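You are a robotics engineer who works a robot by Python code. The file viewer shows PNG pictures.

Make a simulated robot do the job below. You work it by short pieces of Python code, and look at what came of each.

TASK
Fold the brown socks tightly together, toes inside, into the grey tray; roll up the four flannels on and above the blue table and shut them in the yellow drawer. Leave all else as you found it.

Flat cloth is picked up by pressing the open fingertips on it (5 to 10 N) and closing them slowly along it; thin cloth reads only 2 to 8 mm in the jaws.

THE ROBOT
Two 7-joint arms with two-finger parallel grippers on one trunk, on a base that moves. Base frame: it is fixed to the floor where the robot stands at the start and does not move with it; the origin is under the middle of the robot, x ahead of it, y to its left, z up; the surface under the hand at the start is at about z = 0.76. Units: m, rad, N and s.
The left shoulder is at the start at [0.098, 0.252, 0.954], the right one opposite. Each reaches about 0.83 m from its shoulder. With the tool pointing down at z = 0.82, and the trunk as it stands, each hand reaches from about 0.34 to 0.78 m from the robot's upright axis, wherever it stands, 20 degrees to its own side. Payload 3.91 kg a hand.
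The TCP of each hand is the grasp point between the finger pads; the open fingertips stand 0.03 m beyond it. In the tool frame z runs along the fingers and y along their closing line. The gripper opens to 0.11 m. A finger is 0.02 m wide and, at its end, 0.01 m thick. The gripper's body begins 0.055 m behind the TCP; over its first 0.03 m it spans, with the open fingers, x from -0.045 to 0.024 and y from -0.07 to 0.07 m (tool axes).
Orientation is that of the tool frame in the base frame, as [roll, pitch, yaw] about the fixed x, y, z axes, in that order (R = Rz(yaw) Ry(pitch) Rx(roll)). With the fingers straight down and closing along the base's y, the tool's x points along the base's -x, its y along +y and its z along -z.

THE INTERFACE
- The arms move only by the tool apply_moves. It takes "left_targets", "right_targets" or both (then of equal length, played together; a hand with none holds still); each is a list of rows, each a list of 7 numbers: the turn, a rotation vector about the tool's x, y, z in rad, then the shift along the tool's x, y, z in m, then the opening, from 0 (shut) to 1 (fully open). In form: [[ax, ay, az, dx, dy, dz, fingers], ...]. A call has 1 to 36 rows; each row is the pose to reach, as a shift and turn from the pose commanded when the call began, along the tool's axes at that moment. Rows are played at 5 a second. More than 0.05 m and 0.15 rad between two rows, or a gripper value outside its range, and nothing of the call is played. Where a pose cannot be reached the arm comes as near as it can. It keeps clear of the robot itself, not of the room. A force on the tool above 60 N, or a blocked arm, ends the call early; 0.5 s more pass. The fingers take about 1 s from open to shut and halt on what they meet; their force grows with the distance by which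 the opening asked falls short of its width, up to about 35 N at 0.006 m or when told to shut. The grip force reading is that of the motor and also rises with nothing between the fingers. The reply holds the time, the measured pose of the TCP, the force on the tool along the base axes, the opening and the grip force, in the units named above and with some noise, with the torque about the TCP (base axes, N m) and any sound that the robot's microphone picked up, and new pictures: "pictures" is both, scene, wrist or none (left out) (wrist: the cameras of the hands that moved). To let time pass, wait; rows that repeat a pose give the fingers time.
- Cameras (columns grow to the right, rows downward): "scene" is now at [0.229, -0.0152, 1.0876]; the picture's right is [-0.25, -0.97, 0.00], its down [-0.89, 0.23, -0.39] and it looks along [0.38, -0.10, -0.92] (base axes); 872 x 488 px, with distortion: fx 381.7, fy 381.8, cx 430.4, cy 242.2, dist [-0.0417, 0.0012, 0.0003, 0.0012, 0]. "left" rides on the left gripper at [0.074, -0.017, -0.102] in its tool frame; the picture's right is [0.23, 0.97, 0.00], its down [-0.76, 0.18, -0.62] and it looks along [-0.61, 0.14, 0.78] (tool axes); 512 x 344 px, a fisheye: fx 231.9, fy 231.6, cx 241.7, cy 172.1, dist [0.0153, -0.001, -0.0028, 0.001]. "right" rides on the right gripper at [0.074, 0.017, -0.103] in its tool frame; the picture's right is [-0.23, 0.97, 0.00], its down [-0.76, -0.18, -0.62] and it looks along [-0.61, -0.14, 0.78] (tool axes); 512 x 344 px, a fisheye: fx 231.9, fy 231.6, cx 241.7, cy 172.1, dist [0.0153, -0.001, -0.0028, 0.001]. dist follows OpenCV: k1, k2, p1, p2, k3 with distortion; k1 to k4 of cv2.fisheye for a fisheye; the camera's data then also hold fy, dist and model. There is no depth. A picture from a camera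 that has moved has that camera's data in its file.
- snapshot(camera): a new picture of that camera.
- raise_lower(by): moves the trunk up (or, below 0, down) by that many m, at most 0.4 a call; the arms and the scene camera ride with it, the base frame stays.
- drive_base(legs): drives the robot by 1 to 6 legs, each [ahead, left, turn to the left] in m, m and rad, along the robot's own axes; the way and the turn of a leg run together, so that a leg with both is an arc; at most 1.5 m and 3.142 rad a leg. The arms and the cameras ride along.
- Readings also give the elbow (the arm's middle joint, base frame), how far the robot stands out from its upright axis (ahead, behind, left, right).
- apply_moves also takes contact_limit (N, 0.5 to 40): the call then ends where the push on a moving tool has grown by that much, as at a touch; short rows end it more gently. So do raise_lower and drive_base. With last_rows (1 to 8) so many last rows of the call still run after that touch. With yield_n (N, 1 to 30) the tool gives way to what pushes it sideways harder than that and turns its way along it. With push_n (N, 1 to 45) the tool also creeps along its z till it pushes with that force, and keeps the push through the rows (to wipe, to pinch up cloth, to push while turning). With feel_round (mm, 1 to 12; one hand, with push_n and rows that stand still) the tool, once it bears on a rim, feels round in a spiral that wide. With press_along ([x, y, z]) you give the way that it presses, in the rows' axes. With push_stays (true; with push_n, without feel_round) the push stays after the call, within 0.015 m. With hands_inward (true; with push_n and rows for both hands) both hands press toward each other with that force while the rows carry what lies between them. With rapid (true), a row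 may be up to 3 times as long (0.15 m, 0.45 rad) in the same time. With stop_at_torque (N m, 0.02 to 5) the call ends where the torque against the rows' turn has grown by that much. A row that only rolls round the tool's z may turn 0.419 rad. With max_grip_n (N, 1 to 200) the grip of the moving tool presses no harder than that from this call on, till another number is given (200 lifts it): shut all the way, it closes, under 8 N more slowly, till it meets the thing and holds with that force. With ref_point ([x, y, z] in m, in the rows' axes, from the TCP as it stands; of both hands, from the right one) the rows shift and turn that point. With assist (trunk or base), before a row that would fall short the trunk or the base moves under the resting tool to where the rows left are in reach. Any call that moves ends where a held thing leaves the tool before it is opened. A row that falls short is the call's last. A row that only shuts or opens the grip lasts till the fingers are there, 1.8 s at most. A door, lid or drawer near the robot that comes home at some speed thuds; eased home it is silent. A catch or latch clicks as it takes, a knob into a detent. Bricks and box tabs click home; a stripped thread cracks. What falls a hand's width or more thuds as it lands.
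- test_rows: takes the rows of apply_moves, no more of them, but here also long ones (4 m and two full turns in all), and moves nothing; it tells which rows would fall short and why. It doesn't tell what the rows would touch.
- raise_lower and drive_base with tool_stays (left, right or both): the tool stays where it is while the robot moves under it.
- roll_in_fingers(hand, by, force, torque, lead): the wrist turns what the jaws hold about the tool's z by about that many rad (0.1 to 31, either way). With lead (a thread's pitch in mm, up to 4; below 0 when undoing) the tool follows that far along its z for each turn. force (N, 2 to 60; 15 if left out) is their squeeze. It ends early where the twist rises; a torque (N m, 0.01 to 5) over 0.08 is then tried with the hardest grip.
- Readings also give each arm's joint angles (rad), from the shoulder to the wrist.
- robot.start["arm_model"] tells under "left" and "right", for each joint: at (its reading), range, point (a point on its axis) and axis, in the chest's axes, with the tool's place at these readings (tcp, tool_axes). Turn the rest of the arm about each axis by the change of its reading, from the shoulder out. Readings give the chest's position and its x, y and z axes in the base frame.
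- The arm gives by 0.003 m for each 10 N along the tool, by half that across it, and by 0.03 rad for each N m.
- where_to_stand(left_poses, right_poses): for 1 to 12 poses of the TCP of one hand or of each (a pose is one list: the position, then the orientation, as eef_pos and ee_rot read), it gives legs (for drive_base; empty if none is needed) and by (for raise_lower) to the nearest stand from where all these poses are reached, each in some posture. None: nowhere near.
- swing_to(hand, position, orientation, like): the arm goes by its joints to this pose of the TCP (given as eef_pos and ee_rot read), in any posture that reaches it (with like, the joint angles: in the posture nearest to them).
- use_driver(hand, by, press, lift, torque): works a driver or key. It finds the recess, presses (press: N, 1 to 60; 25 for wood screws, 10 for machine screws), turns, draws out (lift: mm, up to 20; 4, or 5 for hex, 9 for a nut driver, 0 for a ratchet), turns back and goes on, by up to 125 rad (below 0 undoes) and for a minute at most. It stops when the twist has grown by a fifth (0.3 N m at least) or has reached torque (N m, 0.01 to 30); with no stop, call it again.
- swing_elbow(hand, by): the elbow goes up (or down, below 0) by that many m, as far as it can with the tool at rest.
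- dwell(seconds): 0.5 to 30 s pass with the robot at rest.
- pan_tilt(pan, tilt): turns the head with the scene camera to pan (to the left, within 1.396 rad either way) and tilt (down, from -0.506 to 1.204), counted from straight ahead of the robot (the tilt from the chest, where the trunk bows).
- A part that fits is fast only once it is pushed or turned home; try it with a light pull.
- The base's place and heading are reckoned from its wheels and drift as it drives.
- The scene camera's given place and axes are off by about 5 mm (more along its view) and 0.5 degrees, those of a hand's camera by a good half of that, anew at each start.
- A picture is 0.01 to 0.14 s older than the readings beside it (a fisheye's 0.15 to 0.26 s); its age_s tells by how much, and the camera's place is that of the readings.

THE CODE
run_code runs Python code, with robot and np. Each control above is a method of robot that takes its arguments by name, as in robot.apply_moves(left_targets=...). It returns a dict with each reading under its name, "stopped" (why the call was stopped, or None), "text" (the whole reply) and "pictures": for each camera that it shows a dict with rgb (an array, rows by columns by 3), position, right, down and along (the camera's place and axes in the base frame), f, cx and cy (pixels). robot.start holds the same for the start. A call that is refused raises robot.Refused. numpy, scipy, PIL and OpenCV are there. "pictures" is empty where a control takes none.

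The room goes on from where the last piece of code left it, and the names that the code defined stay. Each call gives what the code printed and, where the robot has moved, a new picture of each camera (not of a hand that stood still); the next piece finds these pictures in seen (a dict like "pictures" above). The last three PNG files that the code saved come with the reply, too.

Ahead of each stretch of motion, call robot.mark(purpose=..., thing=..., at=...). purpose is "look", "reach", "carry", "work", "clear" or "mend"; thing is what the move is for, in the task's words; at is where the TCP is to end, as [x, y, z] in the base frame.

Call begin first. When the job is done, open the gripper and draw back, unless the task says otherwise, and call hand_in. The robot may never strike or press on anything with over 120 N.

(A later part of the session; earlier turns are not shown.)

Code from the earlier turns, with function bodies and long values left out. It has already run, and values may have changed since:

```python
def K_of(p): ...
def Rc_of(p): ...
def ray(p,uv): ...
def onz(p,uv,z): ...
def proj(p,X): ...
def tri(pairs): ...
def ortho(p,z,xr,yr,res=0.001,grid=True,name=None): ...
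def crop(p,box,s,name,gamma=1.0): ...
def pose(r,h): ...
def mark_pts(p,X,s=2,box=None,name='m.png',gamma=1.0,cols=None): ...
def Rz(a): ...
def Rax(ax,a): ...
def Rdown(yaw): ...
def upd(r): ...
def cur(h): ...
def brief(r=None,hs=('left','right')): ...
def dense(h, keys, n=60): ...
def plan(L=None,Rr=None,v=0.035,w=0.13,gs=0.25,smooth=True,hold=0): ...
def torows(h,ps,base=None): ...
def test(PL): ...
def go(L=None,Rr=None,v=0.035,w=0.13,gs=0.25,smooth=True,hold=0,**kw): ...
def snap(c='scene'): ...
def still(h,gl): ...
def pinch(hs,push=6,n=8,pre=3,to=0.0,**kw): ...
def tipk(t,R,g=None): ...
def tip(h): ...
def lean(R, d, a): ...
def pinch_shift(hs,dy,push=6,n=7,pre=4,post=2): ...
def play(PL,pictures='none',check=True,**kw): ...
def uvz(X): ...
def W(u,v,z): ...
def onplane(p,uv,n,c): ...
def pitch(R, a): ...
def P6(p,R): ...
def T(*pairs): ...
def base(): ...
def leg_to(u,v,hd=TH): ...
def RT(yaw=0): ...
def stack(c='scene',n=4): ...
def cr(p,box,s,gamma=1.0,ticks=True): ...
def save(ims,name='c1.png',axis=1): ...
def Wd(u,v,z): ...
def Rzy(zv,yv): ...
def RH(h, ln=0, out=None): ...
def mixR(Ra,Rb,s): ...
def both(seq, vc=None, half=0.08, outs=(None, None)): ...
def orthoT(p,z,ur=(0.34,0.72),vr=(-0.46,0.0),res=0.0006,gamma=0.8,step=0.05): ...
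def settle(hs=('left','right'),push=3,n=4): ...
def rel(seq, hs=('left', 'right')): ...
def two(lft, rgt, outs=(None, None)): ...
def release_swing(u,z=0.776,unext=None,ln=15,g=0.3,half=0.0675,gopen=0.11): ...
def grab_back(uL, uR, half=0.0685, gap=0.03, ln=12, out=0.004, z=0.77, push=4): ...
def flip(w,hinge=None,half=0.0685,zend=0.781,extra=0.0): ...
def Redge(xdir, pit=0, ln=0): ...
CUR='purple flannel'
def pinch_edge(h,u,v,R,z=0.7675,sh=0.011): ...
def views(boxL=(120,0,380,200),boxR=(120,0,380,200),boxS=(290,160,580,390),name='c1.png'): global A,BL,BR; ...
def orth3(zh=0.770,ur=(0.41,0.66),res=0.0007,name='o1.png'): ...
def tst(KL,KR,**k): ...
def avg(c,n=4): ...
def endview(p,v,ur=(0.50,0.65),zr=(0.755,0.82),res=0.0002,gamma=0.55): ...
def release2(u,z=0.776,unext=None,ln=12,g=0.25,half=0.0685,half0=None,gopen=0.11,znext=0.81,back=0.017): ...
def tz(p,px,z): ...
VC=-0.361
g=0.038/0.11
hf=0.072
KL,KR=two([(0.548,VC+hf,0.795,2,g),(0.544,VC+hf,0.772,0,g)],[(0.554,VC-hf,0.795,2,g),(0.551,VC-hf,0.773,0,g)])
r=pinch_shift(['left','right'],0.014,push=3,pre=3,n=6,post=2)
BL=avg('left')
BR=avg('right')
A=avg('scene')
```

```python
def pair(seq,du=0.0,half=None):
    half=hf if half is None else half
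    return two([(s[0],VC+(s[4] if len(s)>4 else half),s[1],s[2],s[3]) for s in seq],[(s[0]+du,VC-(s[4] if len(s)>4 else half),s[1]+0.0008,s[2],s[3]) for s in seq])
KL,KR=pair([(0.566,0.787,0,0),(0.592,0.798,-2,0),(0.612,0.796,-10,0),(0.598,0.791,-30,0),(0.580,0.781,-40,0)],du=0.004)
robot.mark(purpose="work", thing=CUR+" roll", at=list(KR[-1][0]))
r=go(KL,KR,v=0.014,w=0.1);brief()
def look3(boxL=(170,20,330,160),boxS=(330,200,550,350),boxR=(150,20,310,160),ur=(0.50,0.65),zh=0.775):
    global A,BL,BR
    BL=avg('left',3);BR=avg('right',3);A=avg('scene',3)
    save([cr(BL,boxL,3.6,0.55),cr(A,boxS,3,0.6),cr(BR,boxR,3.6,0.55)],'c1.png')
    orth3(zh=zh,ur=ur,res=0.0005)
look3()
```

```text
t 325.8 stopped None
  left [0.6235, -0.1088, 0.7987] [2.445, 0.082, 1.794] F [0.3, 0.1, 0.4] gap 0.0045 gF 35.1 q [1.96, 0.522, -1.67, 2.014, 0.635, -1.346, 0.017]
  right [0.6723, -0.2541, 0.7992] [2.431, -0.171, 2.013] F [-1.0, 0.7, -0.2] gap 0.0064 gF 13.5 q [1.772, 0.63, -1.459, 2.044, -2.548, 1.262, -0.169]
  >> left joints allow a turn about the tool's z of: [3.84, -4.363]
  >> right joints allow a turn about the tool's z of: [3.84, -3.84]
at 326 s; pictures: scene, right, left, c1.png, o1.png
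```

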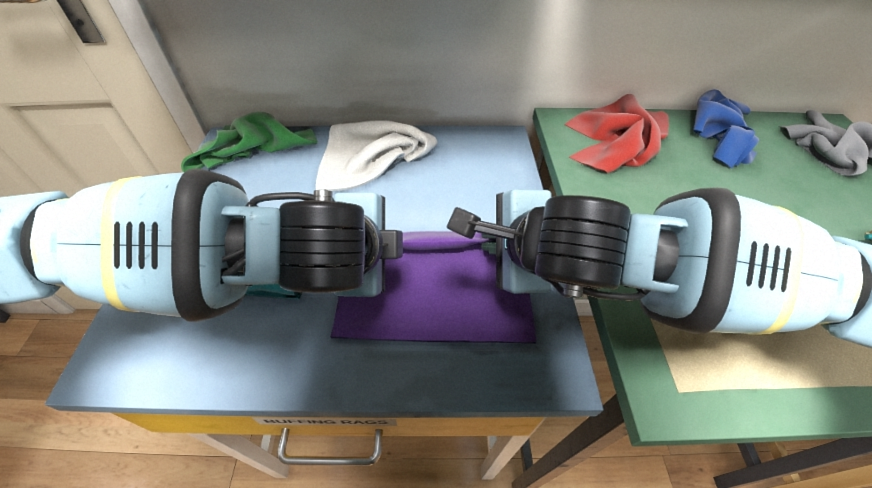

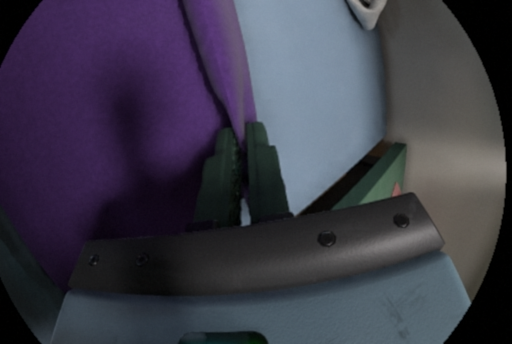

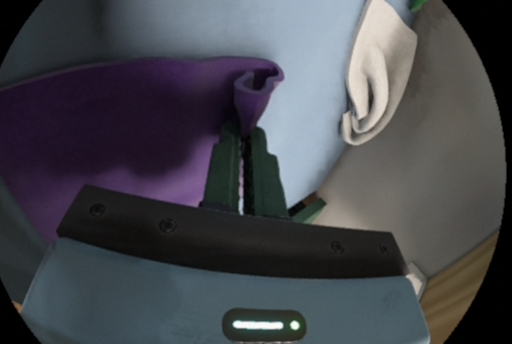

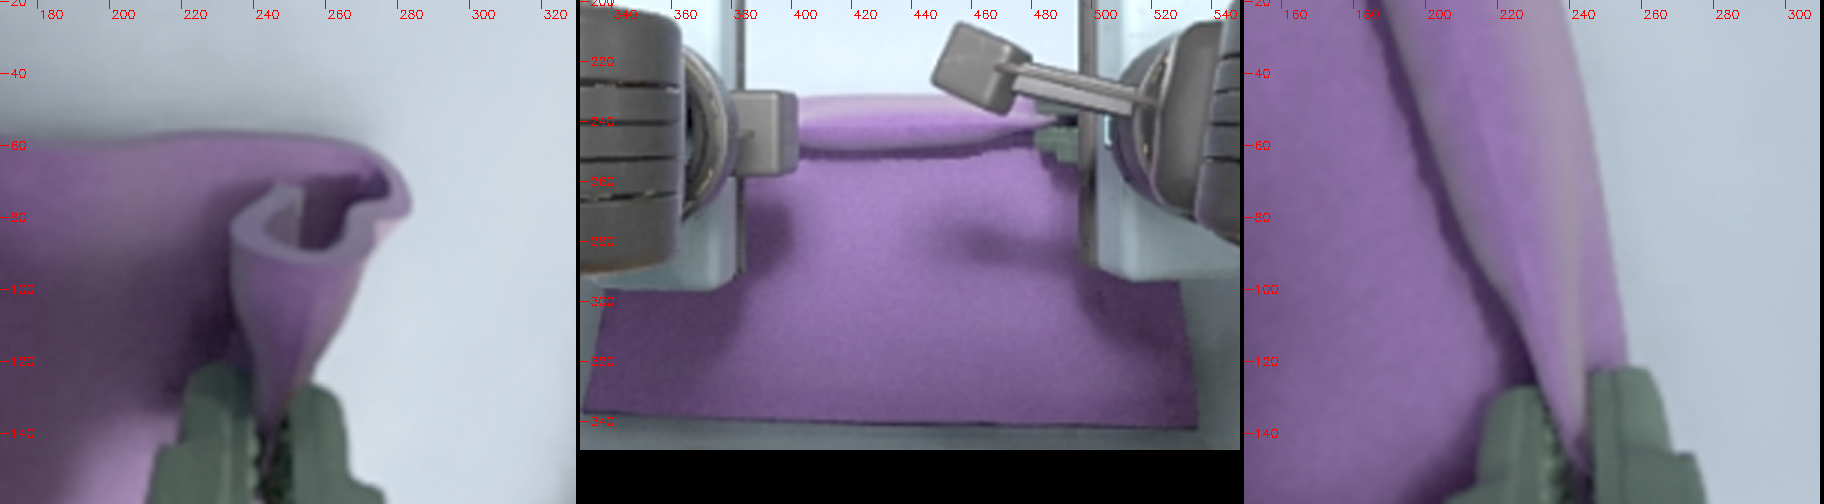

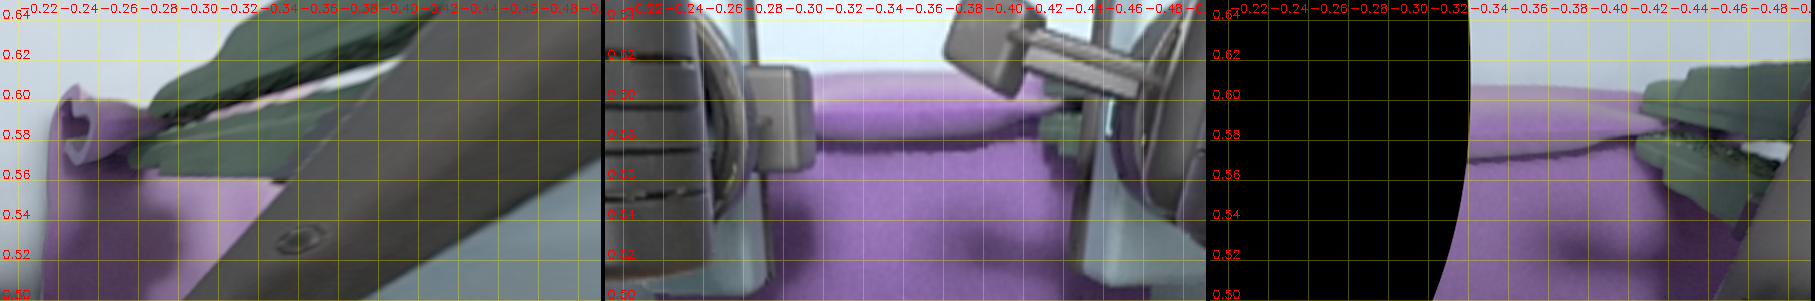

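```python
def release3(u,du,unext,z=0.778,ln0=-40,gap=0.028,znext=0.803,lnn=10,half=None,halfn=None,gn=None):
    half=hf if half is None else half;halfn=half if halfn is None else halfn;g=gap/0.11;gn=g if gn is None else gn
    seq=[(u,z,ln0,0),(u-0.001,z+0.0015,ln0+2,0.13),(u-0.006,z,ln0+14,0.19),(u-0.011,z-0.001,-14,g),(u-0.010,z+0.02,-6,g),(unext,znext,lnn,gn,halfn)]
    KL,KR=pair(seq,du,half)
    robot.mark(purpose="clear", thing=CUR+" roll", at=list(KR[-1][0]))
    return go(KL,KR,v=0.012,w=0.11,gs=0.045)
r=release3(0.575,0.004,0.598);brief()
look3(boxL=(150,10,310,150))
```

```text
t 329.3 stopped None
  left [0.6586, -0.098, 0.8291] [-2.97, 0.103, 1.885] F [0.1, 0.1, 0.2] gap 0.028 gF 0.0 q [2.047, 0.284, -1.478, 1.22, 1.653, -1.611, -0.627]
  right [0.7078, -0.2425, 0.8295] [-2.964, -0.224, 1.833] F [-0.1, -0.1, 0.0] gap 0.0277 gF 0.0 q [1.946, 0.351, -1.312, 1.248, -1.536, 1.62, -0.674]
  >> left joints allow a turn about the tool's z of: [2.269, -3.665]
  >> right joints allow a turn about the tool's z of: [3.665, -2.269]
at 329 s; pictures: scene, right, left, c1.png, o1.png
```

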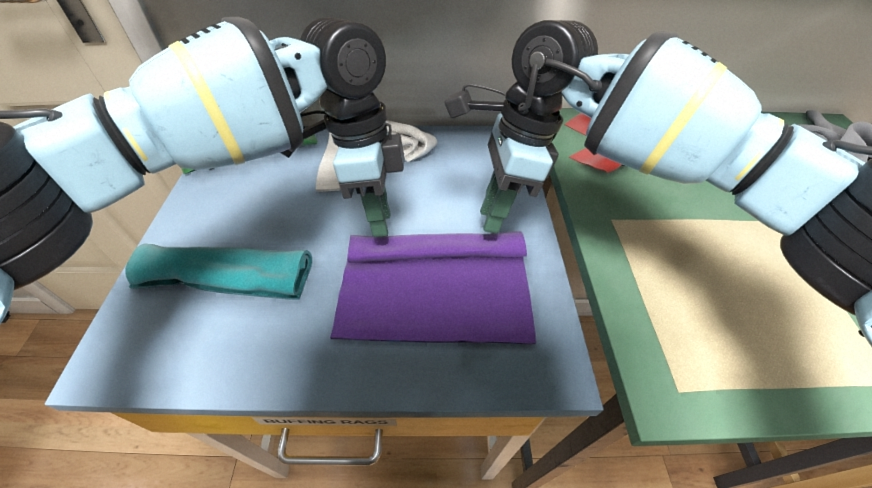

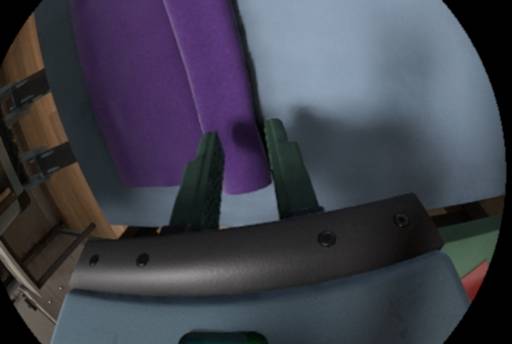

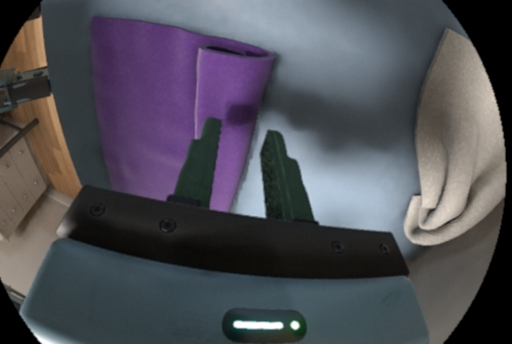

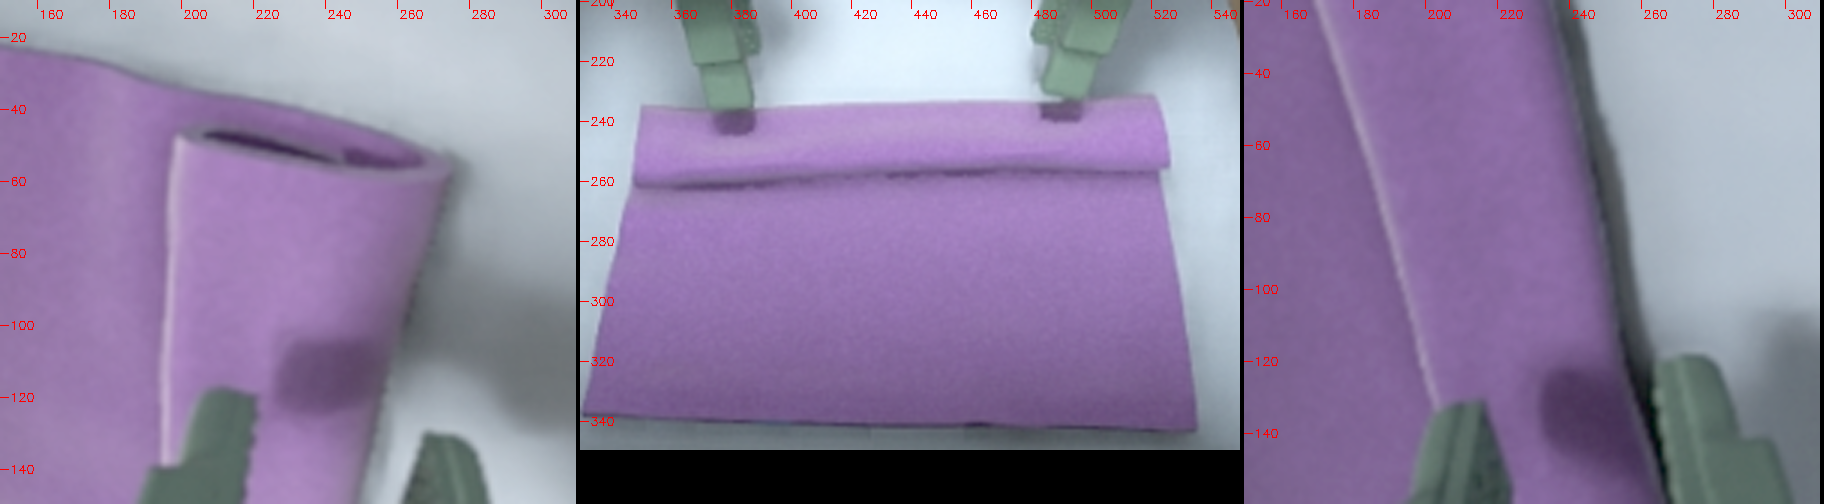

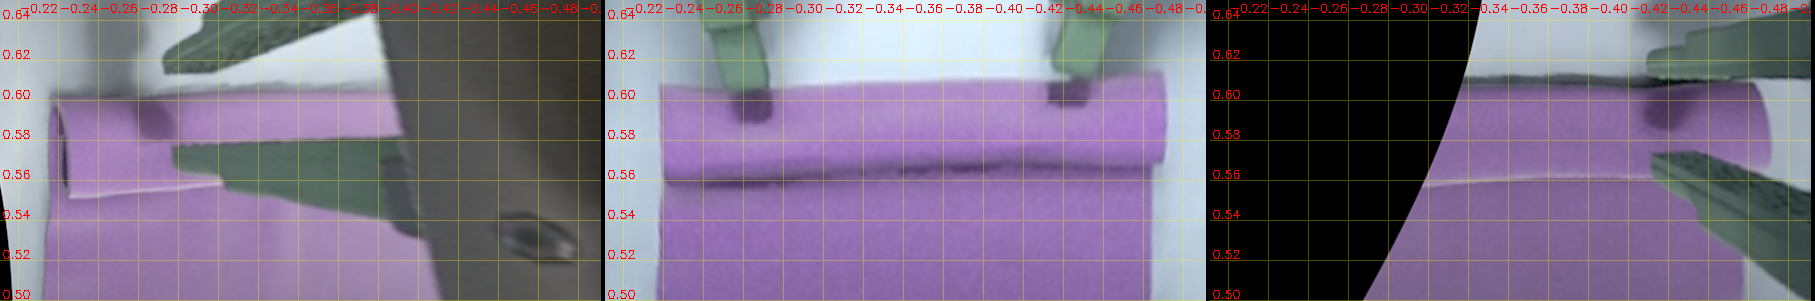

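```python
r=grab_back(0.600,0.606,half=hf-0.001,gap=0.027,ln=10,out=0.004,z=0.773,push=3)
BL=avg('left',3);im0=cr(BL,(170,20,330,160),3.6,0.55)
uL=uvz(tip('left'))[0];uh=0.556
KL,KR=pair([(uL-0.002,0.785,3,0),(uh+0.012,0.797,-12,0),(uh-0.004,0.797,-27,0),(uh-0.018,0.787,-40,0)],du=0.006,half=hf-0.001)
robot.mark(purpose="work", thing=CUR+" roll", at=list(KR[-1][0]))
r=go(KL,KR,v=0.014,w=0.1);brief()
look3(ur=(0.45,0.62));save([im0],'c2.png')
```

```text
tips [ 0.5824 -0.2902  0.7717] [ 0.5889 -0.4319  0.7725] gaps 0.0056 0.0039 6.2 34.7
t 335.4 stopped None
  left [0.5825, -0.1223, 0.8055] [2.438, 0.078, 1.799] F [0.0, 0.2, 0.6] gap 0.005 gF 4.6 q [1.97, 0.529, -1.696, 2.162, 0.607, -1.454, 0.122]
  right [0.6317, -0.2638, 0.8063] [2.436, -0.171, 2.013] F [-1.0, 0.6, 0.0] gap 0.0039 gF 35.1 q [1.782, 0.649, -1.489, 2.189, -2.569, 1.353, -0.077]
  >> left joints allow a turn about the tool's z of: [4.014, -4.189]
  >> right joints allow a turn about the tool's z of: [3.665, -3.84]
at 335 s; pictures: scene, right, left, c1.png, o1.png, c2.png
```

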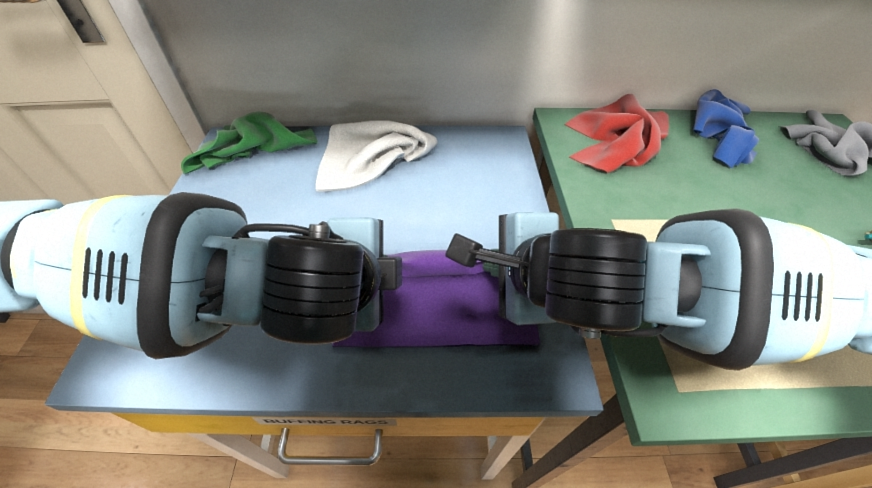

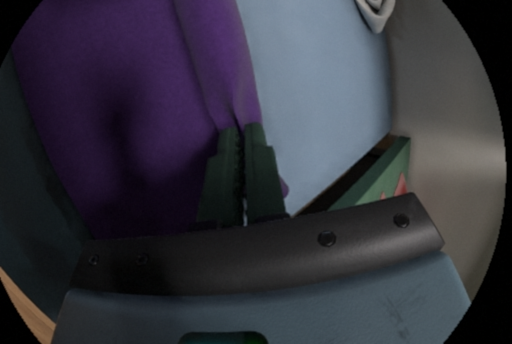

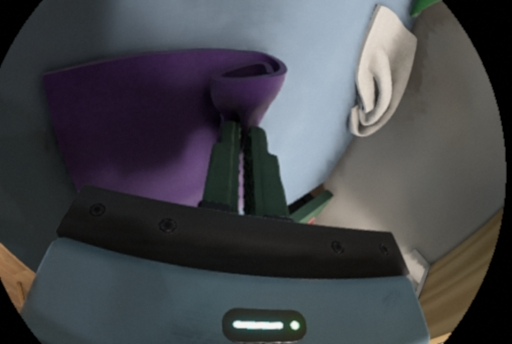

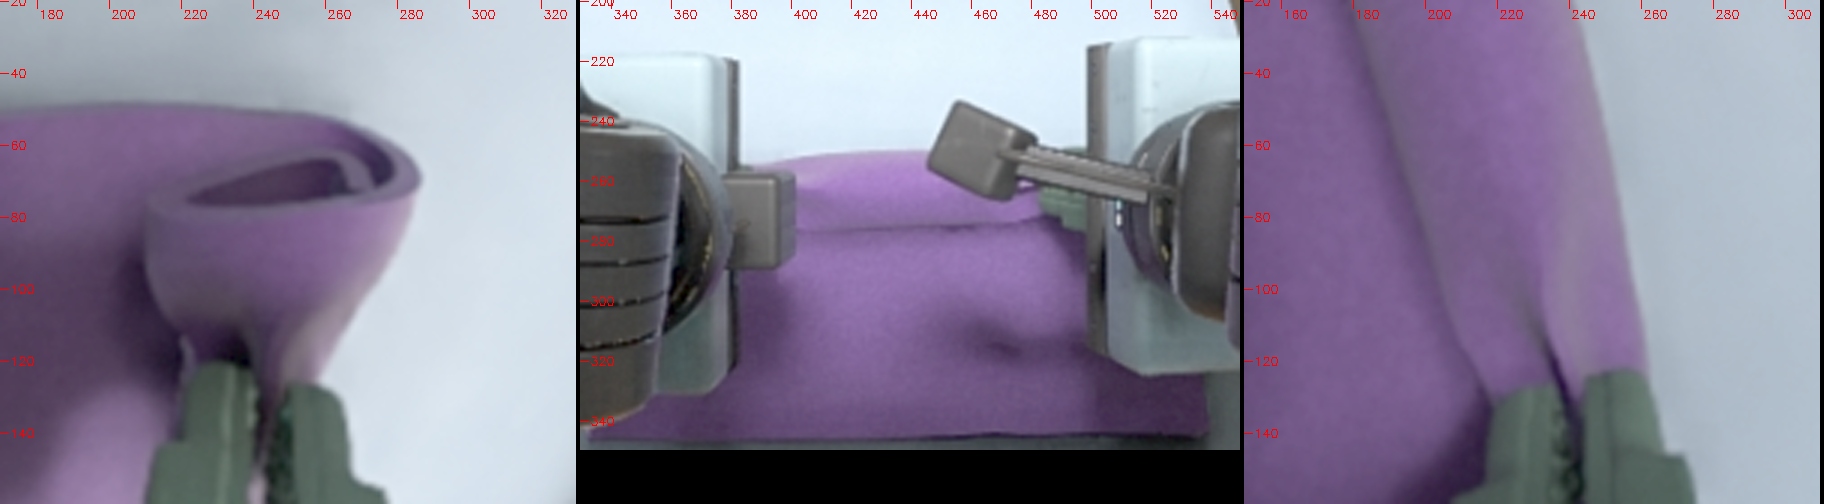

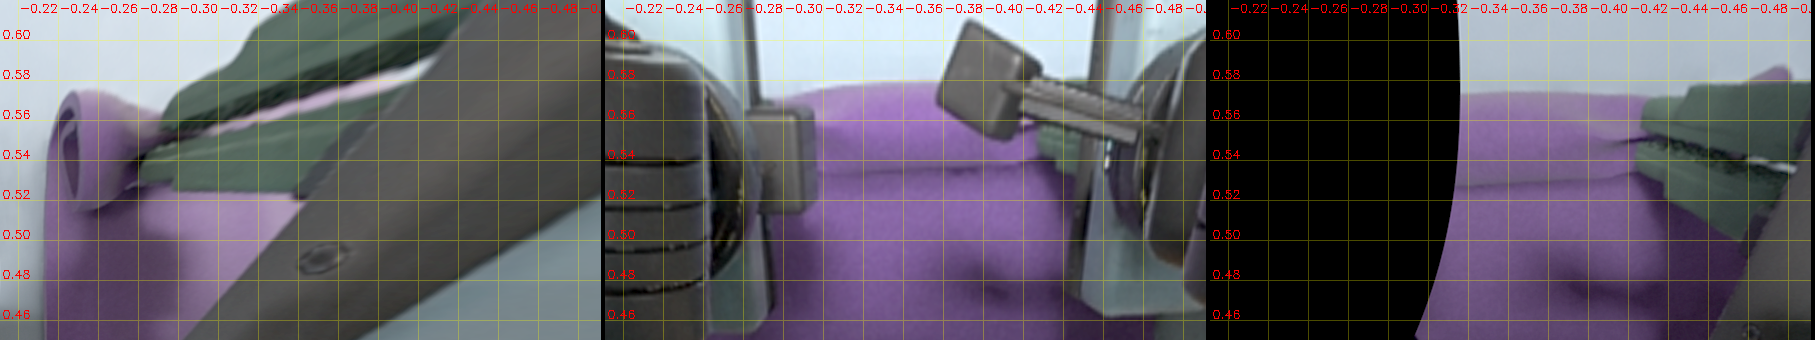

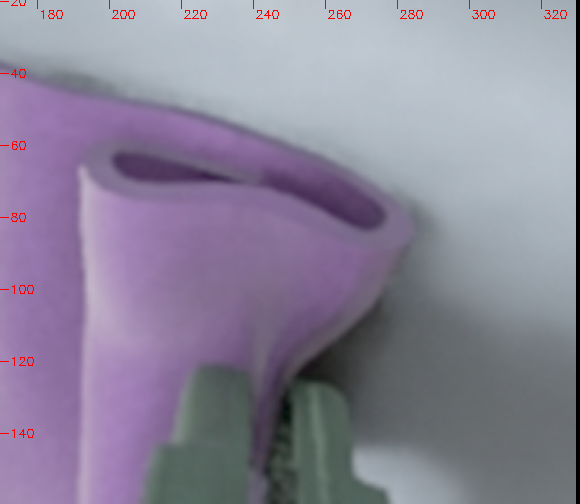

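```python
r=release3(0.537,0.006,0.562,z=0.782,half=hf-0.001,znext=0.808);brief()
look3(boxL=(150,10,310,150),ur=(0.43,0.61))
```

```text
t 338.6 stopped None
  left [0.6254, -0.1096, 0.8332] [-2.965, 0.103, 1.889] F [0.4, 0.0, 0.1] gap 0.0286 gF 0.1 q [2.042, 0.354, -1.478, 1.41, 1.663, -1.6, -0.503]
  right [0.6752, -0.2513, 0.834] [-2.962, -0.227, 1.829] F [-0.3, -0.1, 0.1] gap 0.028 gF 0.1 q [1.93, 0.421, -1.314, 1.435, -1.522, 1.606, -0.559]
  >> left joints allow a turn about the tool's z of: [2.443, -3.491]
  >> right joints allow a turn about the tool's z of: [3.491, -2.443]
at 339 s; pictures: scene, right, left, c1.png, o1.png
```

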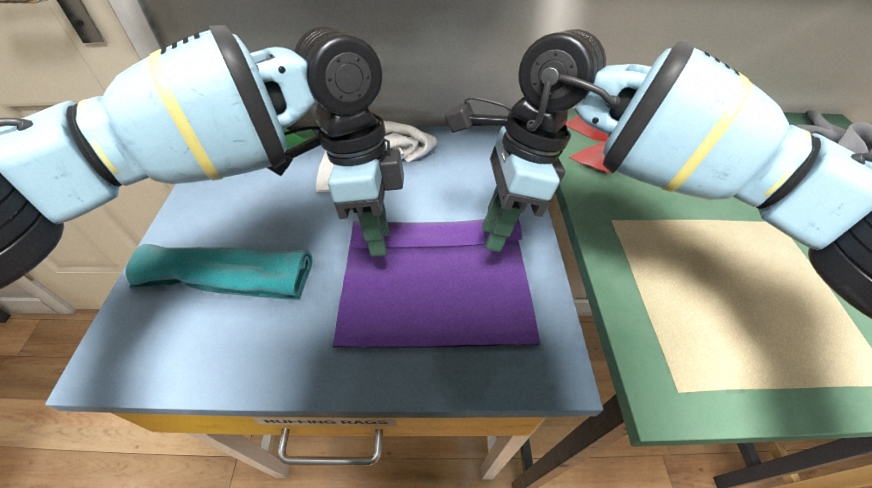

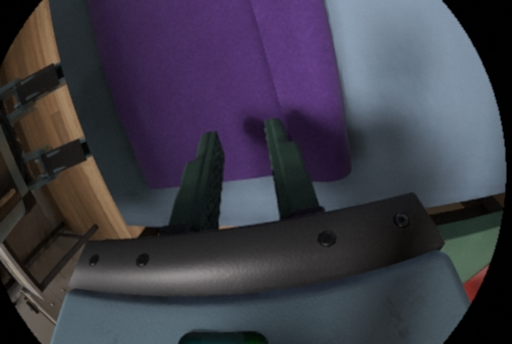

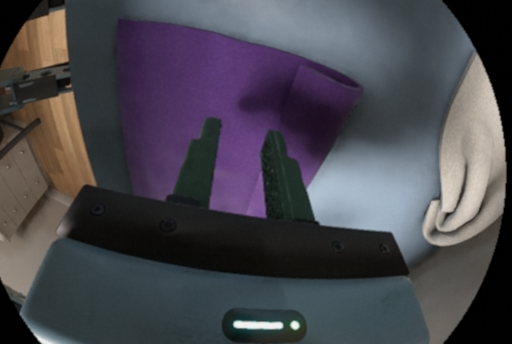

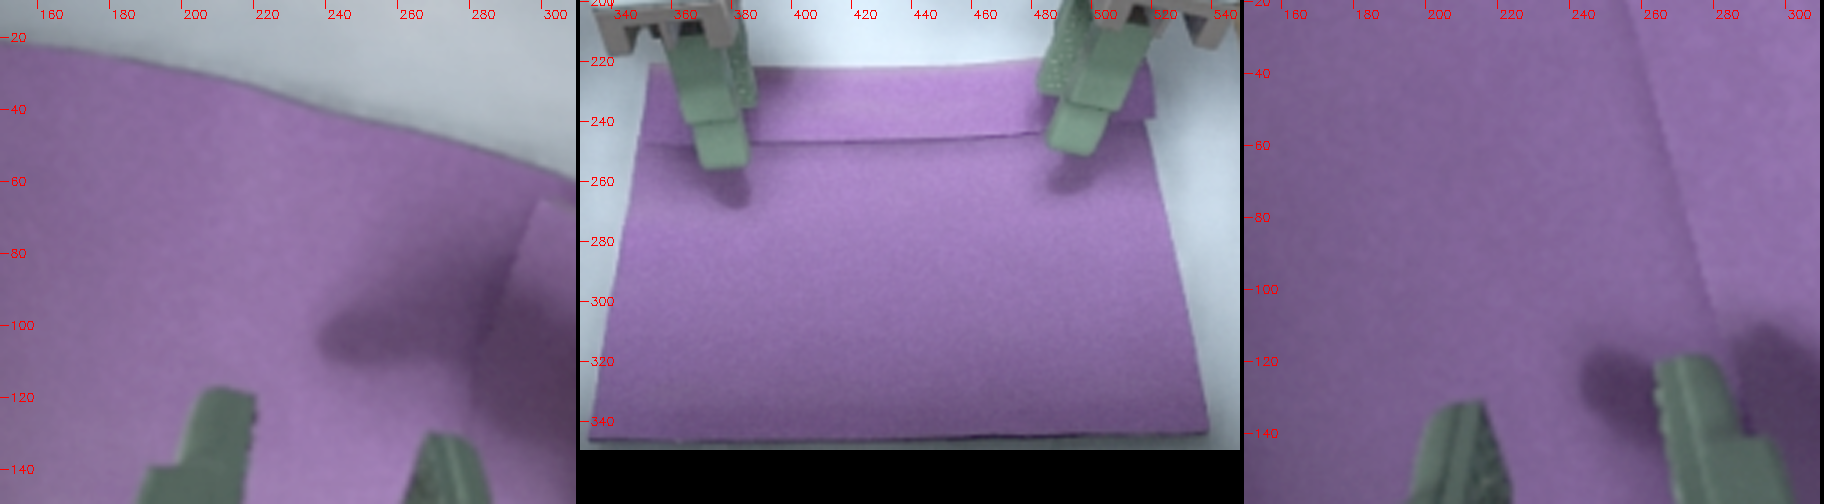

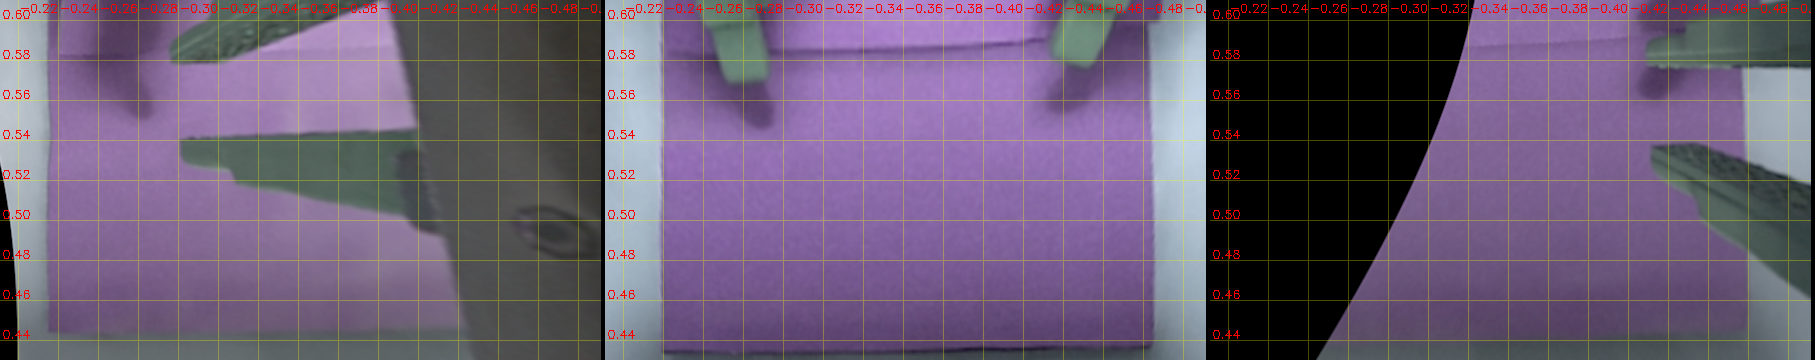

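```python
save([cr(BL,(260,40,380,150),5,0.55),cr(A,(335,205,545,265),5,0.6)],'c1.png')
orth3(zh=0.769,ur=(0.55,0.67),res=0.0005)
for px in [(300,66),(283,110),(262,190),(362,90),(338,140)]: print('L',px,tz(BL,px,0.769))
for px in [(255,20),(272,85),(283,120),(325,20),(343,100),(349,160)]: print('R',px,tz(BR,px,0.769))
```

```text
L (300, 66) [ 0.5845 -0.2426  0.769 ]
L (283, 110) [ 0.5844 -0.2796  0.769 ]
L (262, 190) [ 0.5944 -0.3695  0.769 ]
L (362, 90) [ 0.6328 -0.2417  0.769 ]
L (338, 140) [ 0.6354 -0.288   0.769 ]
R (255, 20) [ 0.5863 -0.3528  0.769 ]
R (272, 85) [ 0.5883 -0.4043  0.769 ]
R (283, 120) [ 0.5917 -0.4328  0.769 ]
R (325, 20) [ 0.6361 -0.3617  0.769 ]
R (343, 100) [ 0.6401 -0.4228  0.769 ]
R (349, 160) [ 0.6418 -0.473   0.769 ]
at 339 s; pictures: c1.png, o1.png
```

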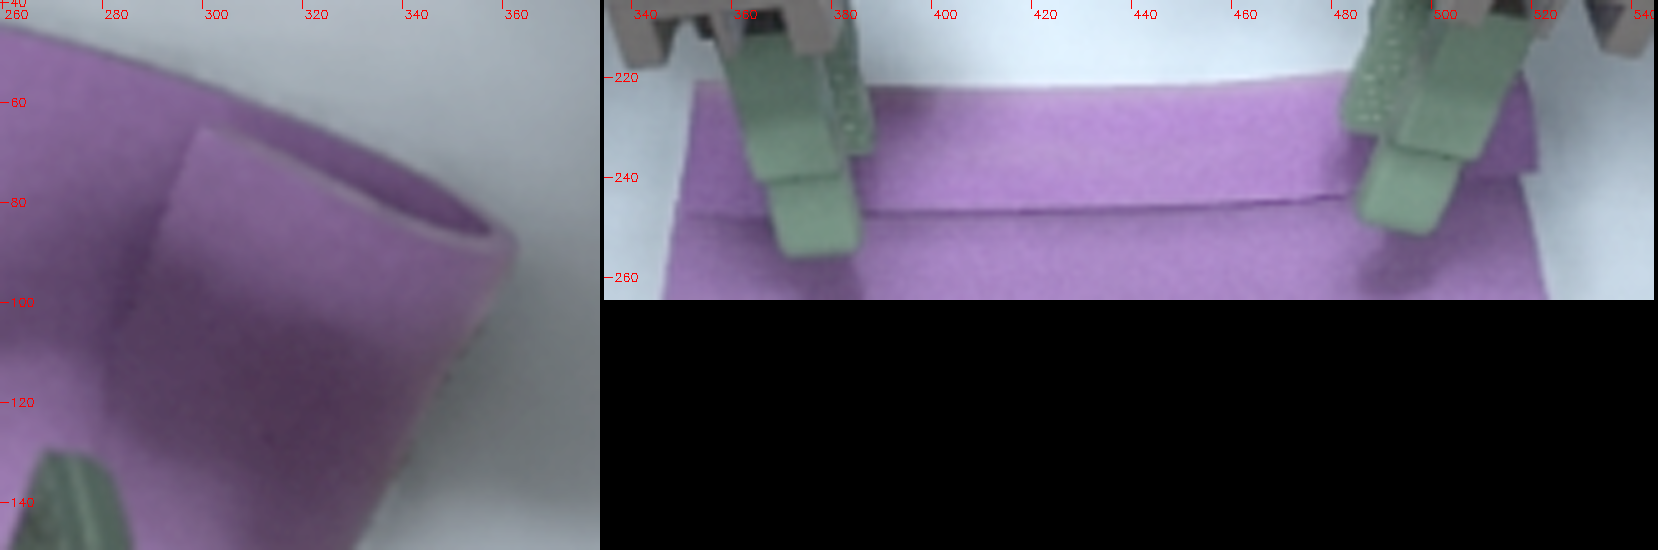

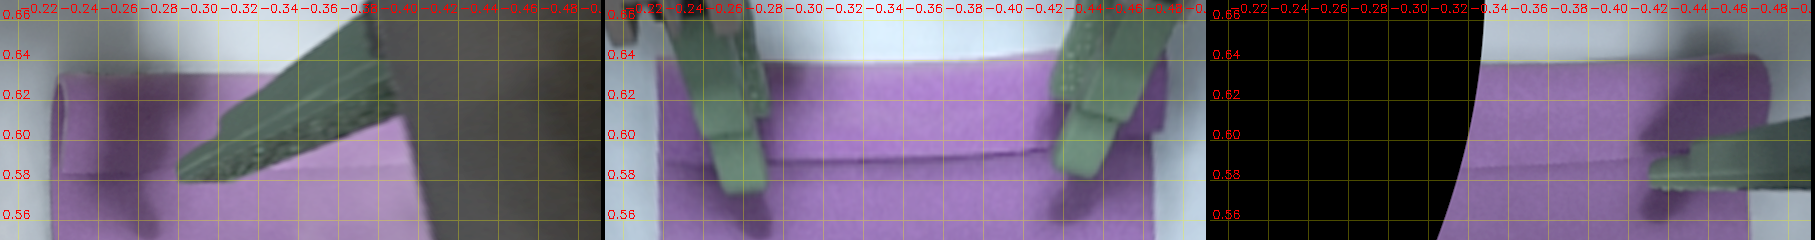

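```python
hf=0.071;VC=-0.359
g=0.024/0.11
# far finger's middle is gap/2+0.005 behind the tip point
u0=0.633-0.015-0.017
seq=[(u0-0.010,0.792,6,g),(u0,0.7745,6,g),(u0+0.016,0.7735,6,g),(u0+0.030,0.7735,6,g)]
KL,KR=pair(seq,du=0.005)
print(tst(KL,KR,v=0.01))
robot.mark(purpose="work", thing=CUR+" hem", at=list(KR[-1][0]))
r=go(KL,KR,v=0.01);brief()
look3(boxL=(170,20,330,160),ur=(0.55,0.69),zh=0.771,boxS=(330,190,550,350))
```

```text
(10, 'every row is in reach')
t 340.8 stopped None
  left [0.6892, -0.0873, 0.7996] [-3.032, 0.107, 1.88] F [0.0, 0.1, 0.5] gap 0.0224 gF 0.0 q [2.005, 0.23, -1.484, 1.075, 1.573, -1.541, -0.728]
  right [0.7387, -0.2303, 0.7994] [-3.034, -0.22, 1.847] F [-0.5, 0.4, 0.8] gap 0.0249 gF 0.1 q [1.929, 0.286, -1.344, 1.096, -1.606, 1.532, -0.782]
  >> left joints allow a turn about the tool's z of: [2.269, -3.665]
  >> right joints allow a turn about the tool's z of: [3.665, -2.094]
at 341 s; pictures: scene, right, left, c1.png, o1.png
```

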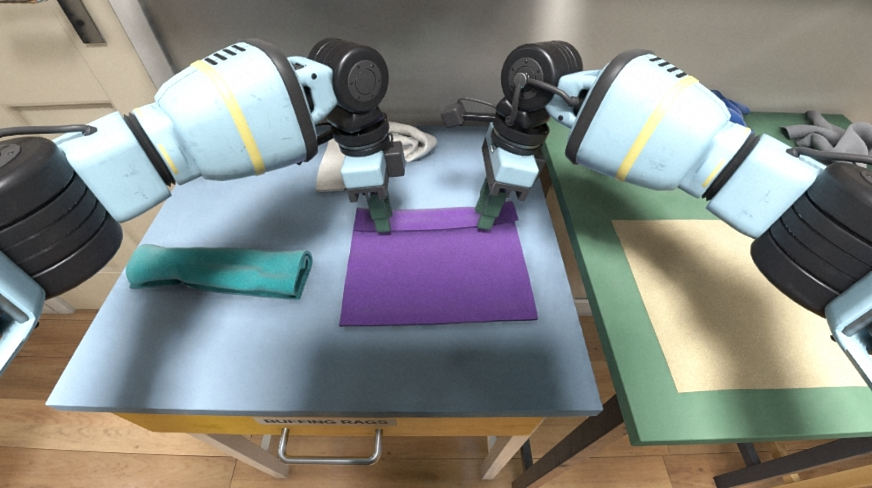

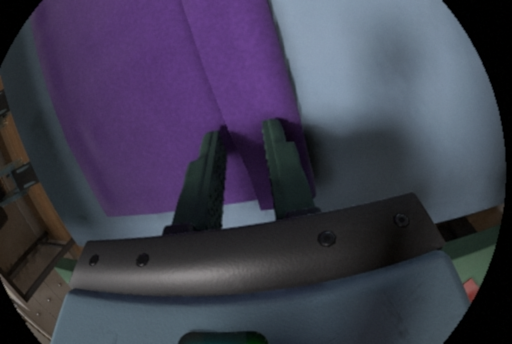

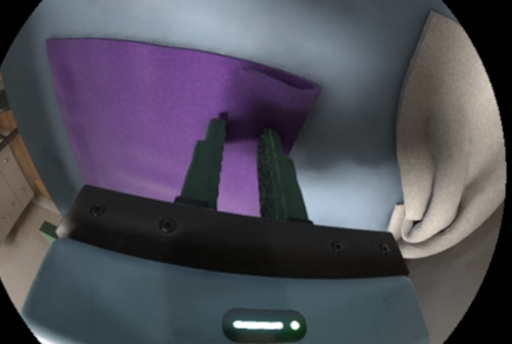

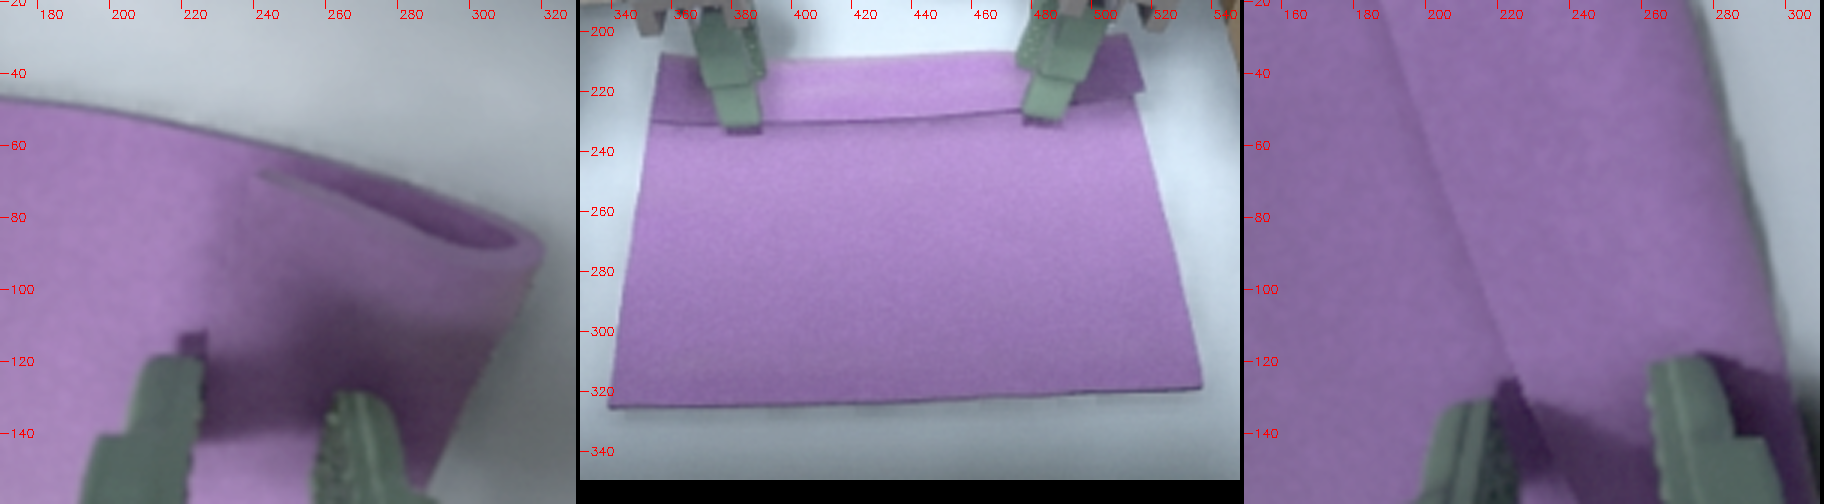

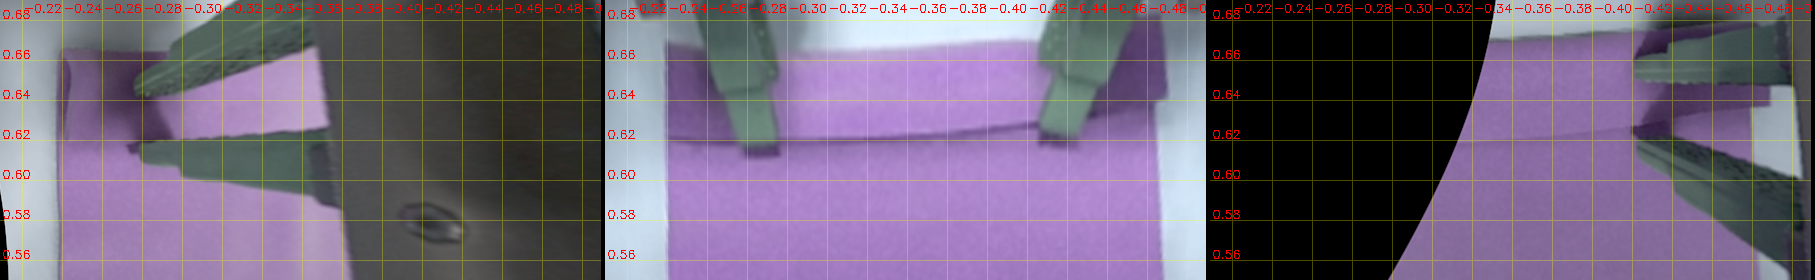

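```python
def byN(uN,zN,ln,gap):
    l=np.radians(-ln);return (uN+gap/2*np.cos(l),zN+gap/2*np.sin(l),ln,gap/0.11)
KL,KR=pair([byN(0.615,0.7685,-10,0.028)],du=0.006)
robot.mark(purpose="work", thing=CUR+" hem", at=list(KR[-1][0]))
go(KL,KR,v=0.01,w=0.1)
r=settle(push=3,n=3);tL,tR=uvz(tip('left')),uvz(tip('right'));print(tL,tR)
a=byN(0,0,-10,0.028)
seq=[]
for gp,ln in((0.041,-8),(0.054,-6.5)):
    b=byN(0,-0.0003*(gp>0.03)-0.0003*(gp>0.05),ln,gp);seq.append((b[0]-a[0],b[1]-a[1],ln+10,b[3]))
KL,KR=rel(seq)
r=go(KL,KR,v=0.005,w=0.1,gs=0.04,push_n=3);brief()
look3(boxL=(170,20,330,160),ur=(0.55,0.70),zh=0.771,boxS=(330,190,550,350))
```

```text
[ 0.6285 -0.288   0.771 ] [ 0.635  -0.4287  0.7705]
t 344.8 stopped None
  left [0.6941, -0.086, 0.7972] [3.021, 0.103, 1.857] F [-0.2, -0.2, 2.4] gap 0.0521 gF 0.2 q [2.021, 0.321, -1.539, 1.306, 1.41, -1.377, -0.585]
  right [0.7437, -0.2269, 0.7958] [3.025, -0.227, 1.89] F [-1.2, -0.2, 2.0] gap 0.0543 gF 0.2 q [1.911, 0.374, -1.367, 1.311, -1.766, 1.37, -0.677]
  >> left joints allow a turn about the tool's z of: [2.269, -3.665]
  >> right joints allow a turn about the tool's z of: [4.189, -2.269]
at 345 s; pictures: scene, right, left, c1.png, o1.png
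```

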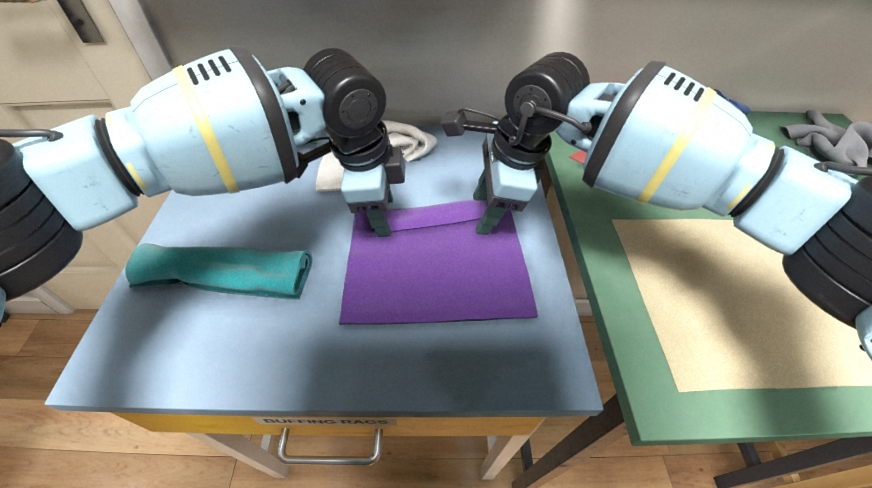

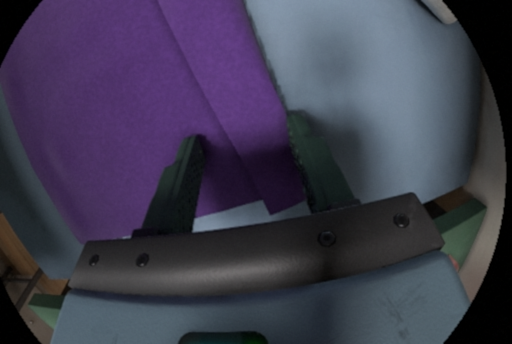

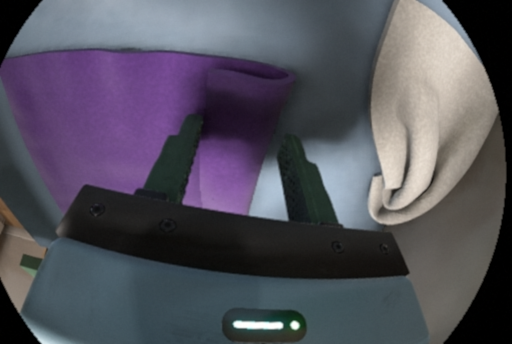

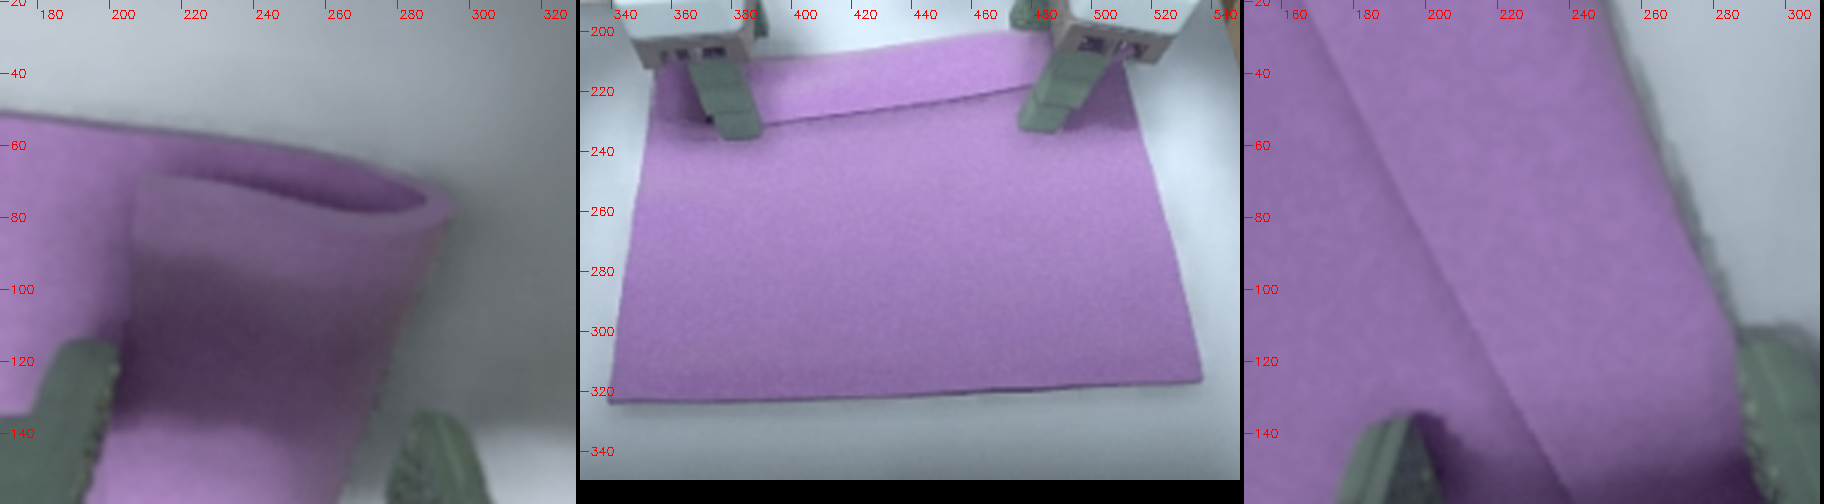

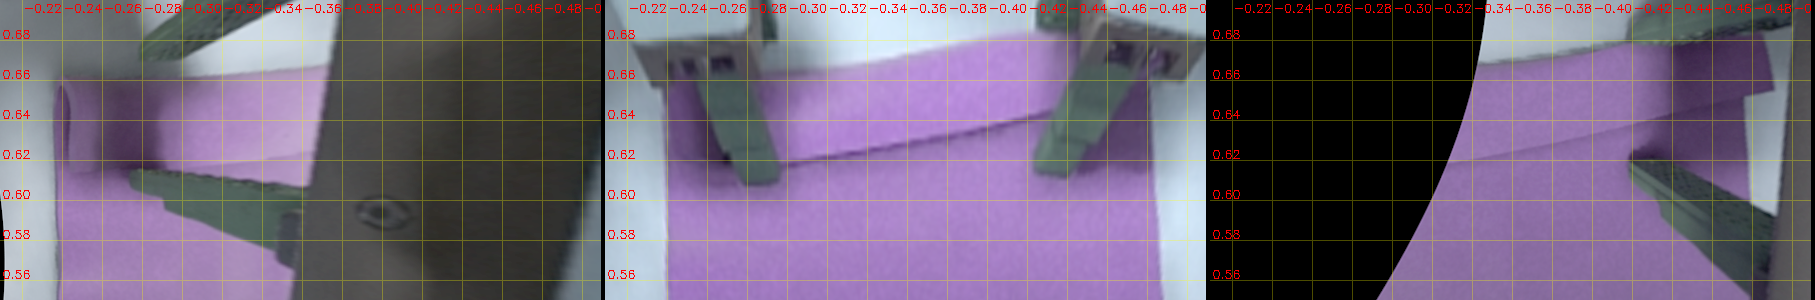

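```python
def one(h,seq,half=None):
    half=hf if half is None else half
    v=VC+(half if h=='left' else -half)
    K=[tipk(W(s[0],v,s[1]),RH(h,s[2]),s[3]) for s in seq]
    return (K,None) if h=='left' else (None,K)
K=one('left',[byN(0.611,0.782,-6.5,0.05),byN(0.606,0.783,-6.5,0.035),byN(0.606,0.768,-6.5,0.033)])
robot.mark(purpose="work", thing=CUR+" hem", at=list(K[0][-1][0]))
go(*K,v=0.01,w=0.1,gs=0.08)
r=settle(['left'],push=3,n=3);print(uvz(tip('left')))
a=byN(0,0,-6.5,0.033);seq=[]
for gp,ln in((0.046,-5),(0.058,-4)):
    b=byN(0,-0.0004,ln,gp);seq.append((b[0]-a[0],b[1]-a[1],ln+6.5,b[3]))
KL,KR=rel(seq,['left'])
r=go(KL,None,v=0.005,w=0.1,gs=0.04,push_n=3);brief()
look3(boxL=(170,20,330,160),ur=(0.55,0.70),zh=0.771,boxS=(330,190,550,350))
```

```text
[ 0.6223 -0.2881  0.7689]
t 349.8 stopped None
  left [0.6889, -0.0878, 0.7947] [3.075, 0.103, 1.861] F [0.0, 0.2, 2.1] gap 0.0557 gF 0.1 q [2.007, 0.311, -1.518, 1.279, 1.44, -1.417, -0.607]
  right [0.7438, -0.2269, 0.7958] [3.025, -0.227, 1.89] F [-1.0, 0.0, 1.8] gap 0.0543 gF 0.1 q [1.911, 0.374, -1.367, 1.311, -1.766, 1.37, -0.677]
  >> left joints allow a turn about the tool's z of: [2.269, -3.665]
at 350 s; pictures: scene, left, c1.png, o1.png
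```

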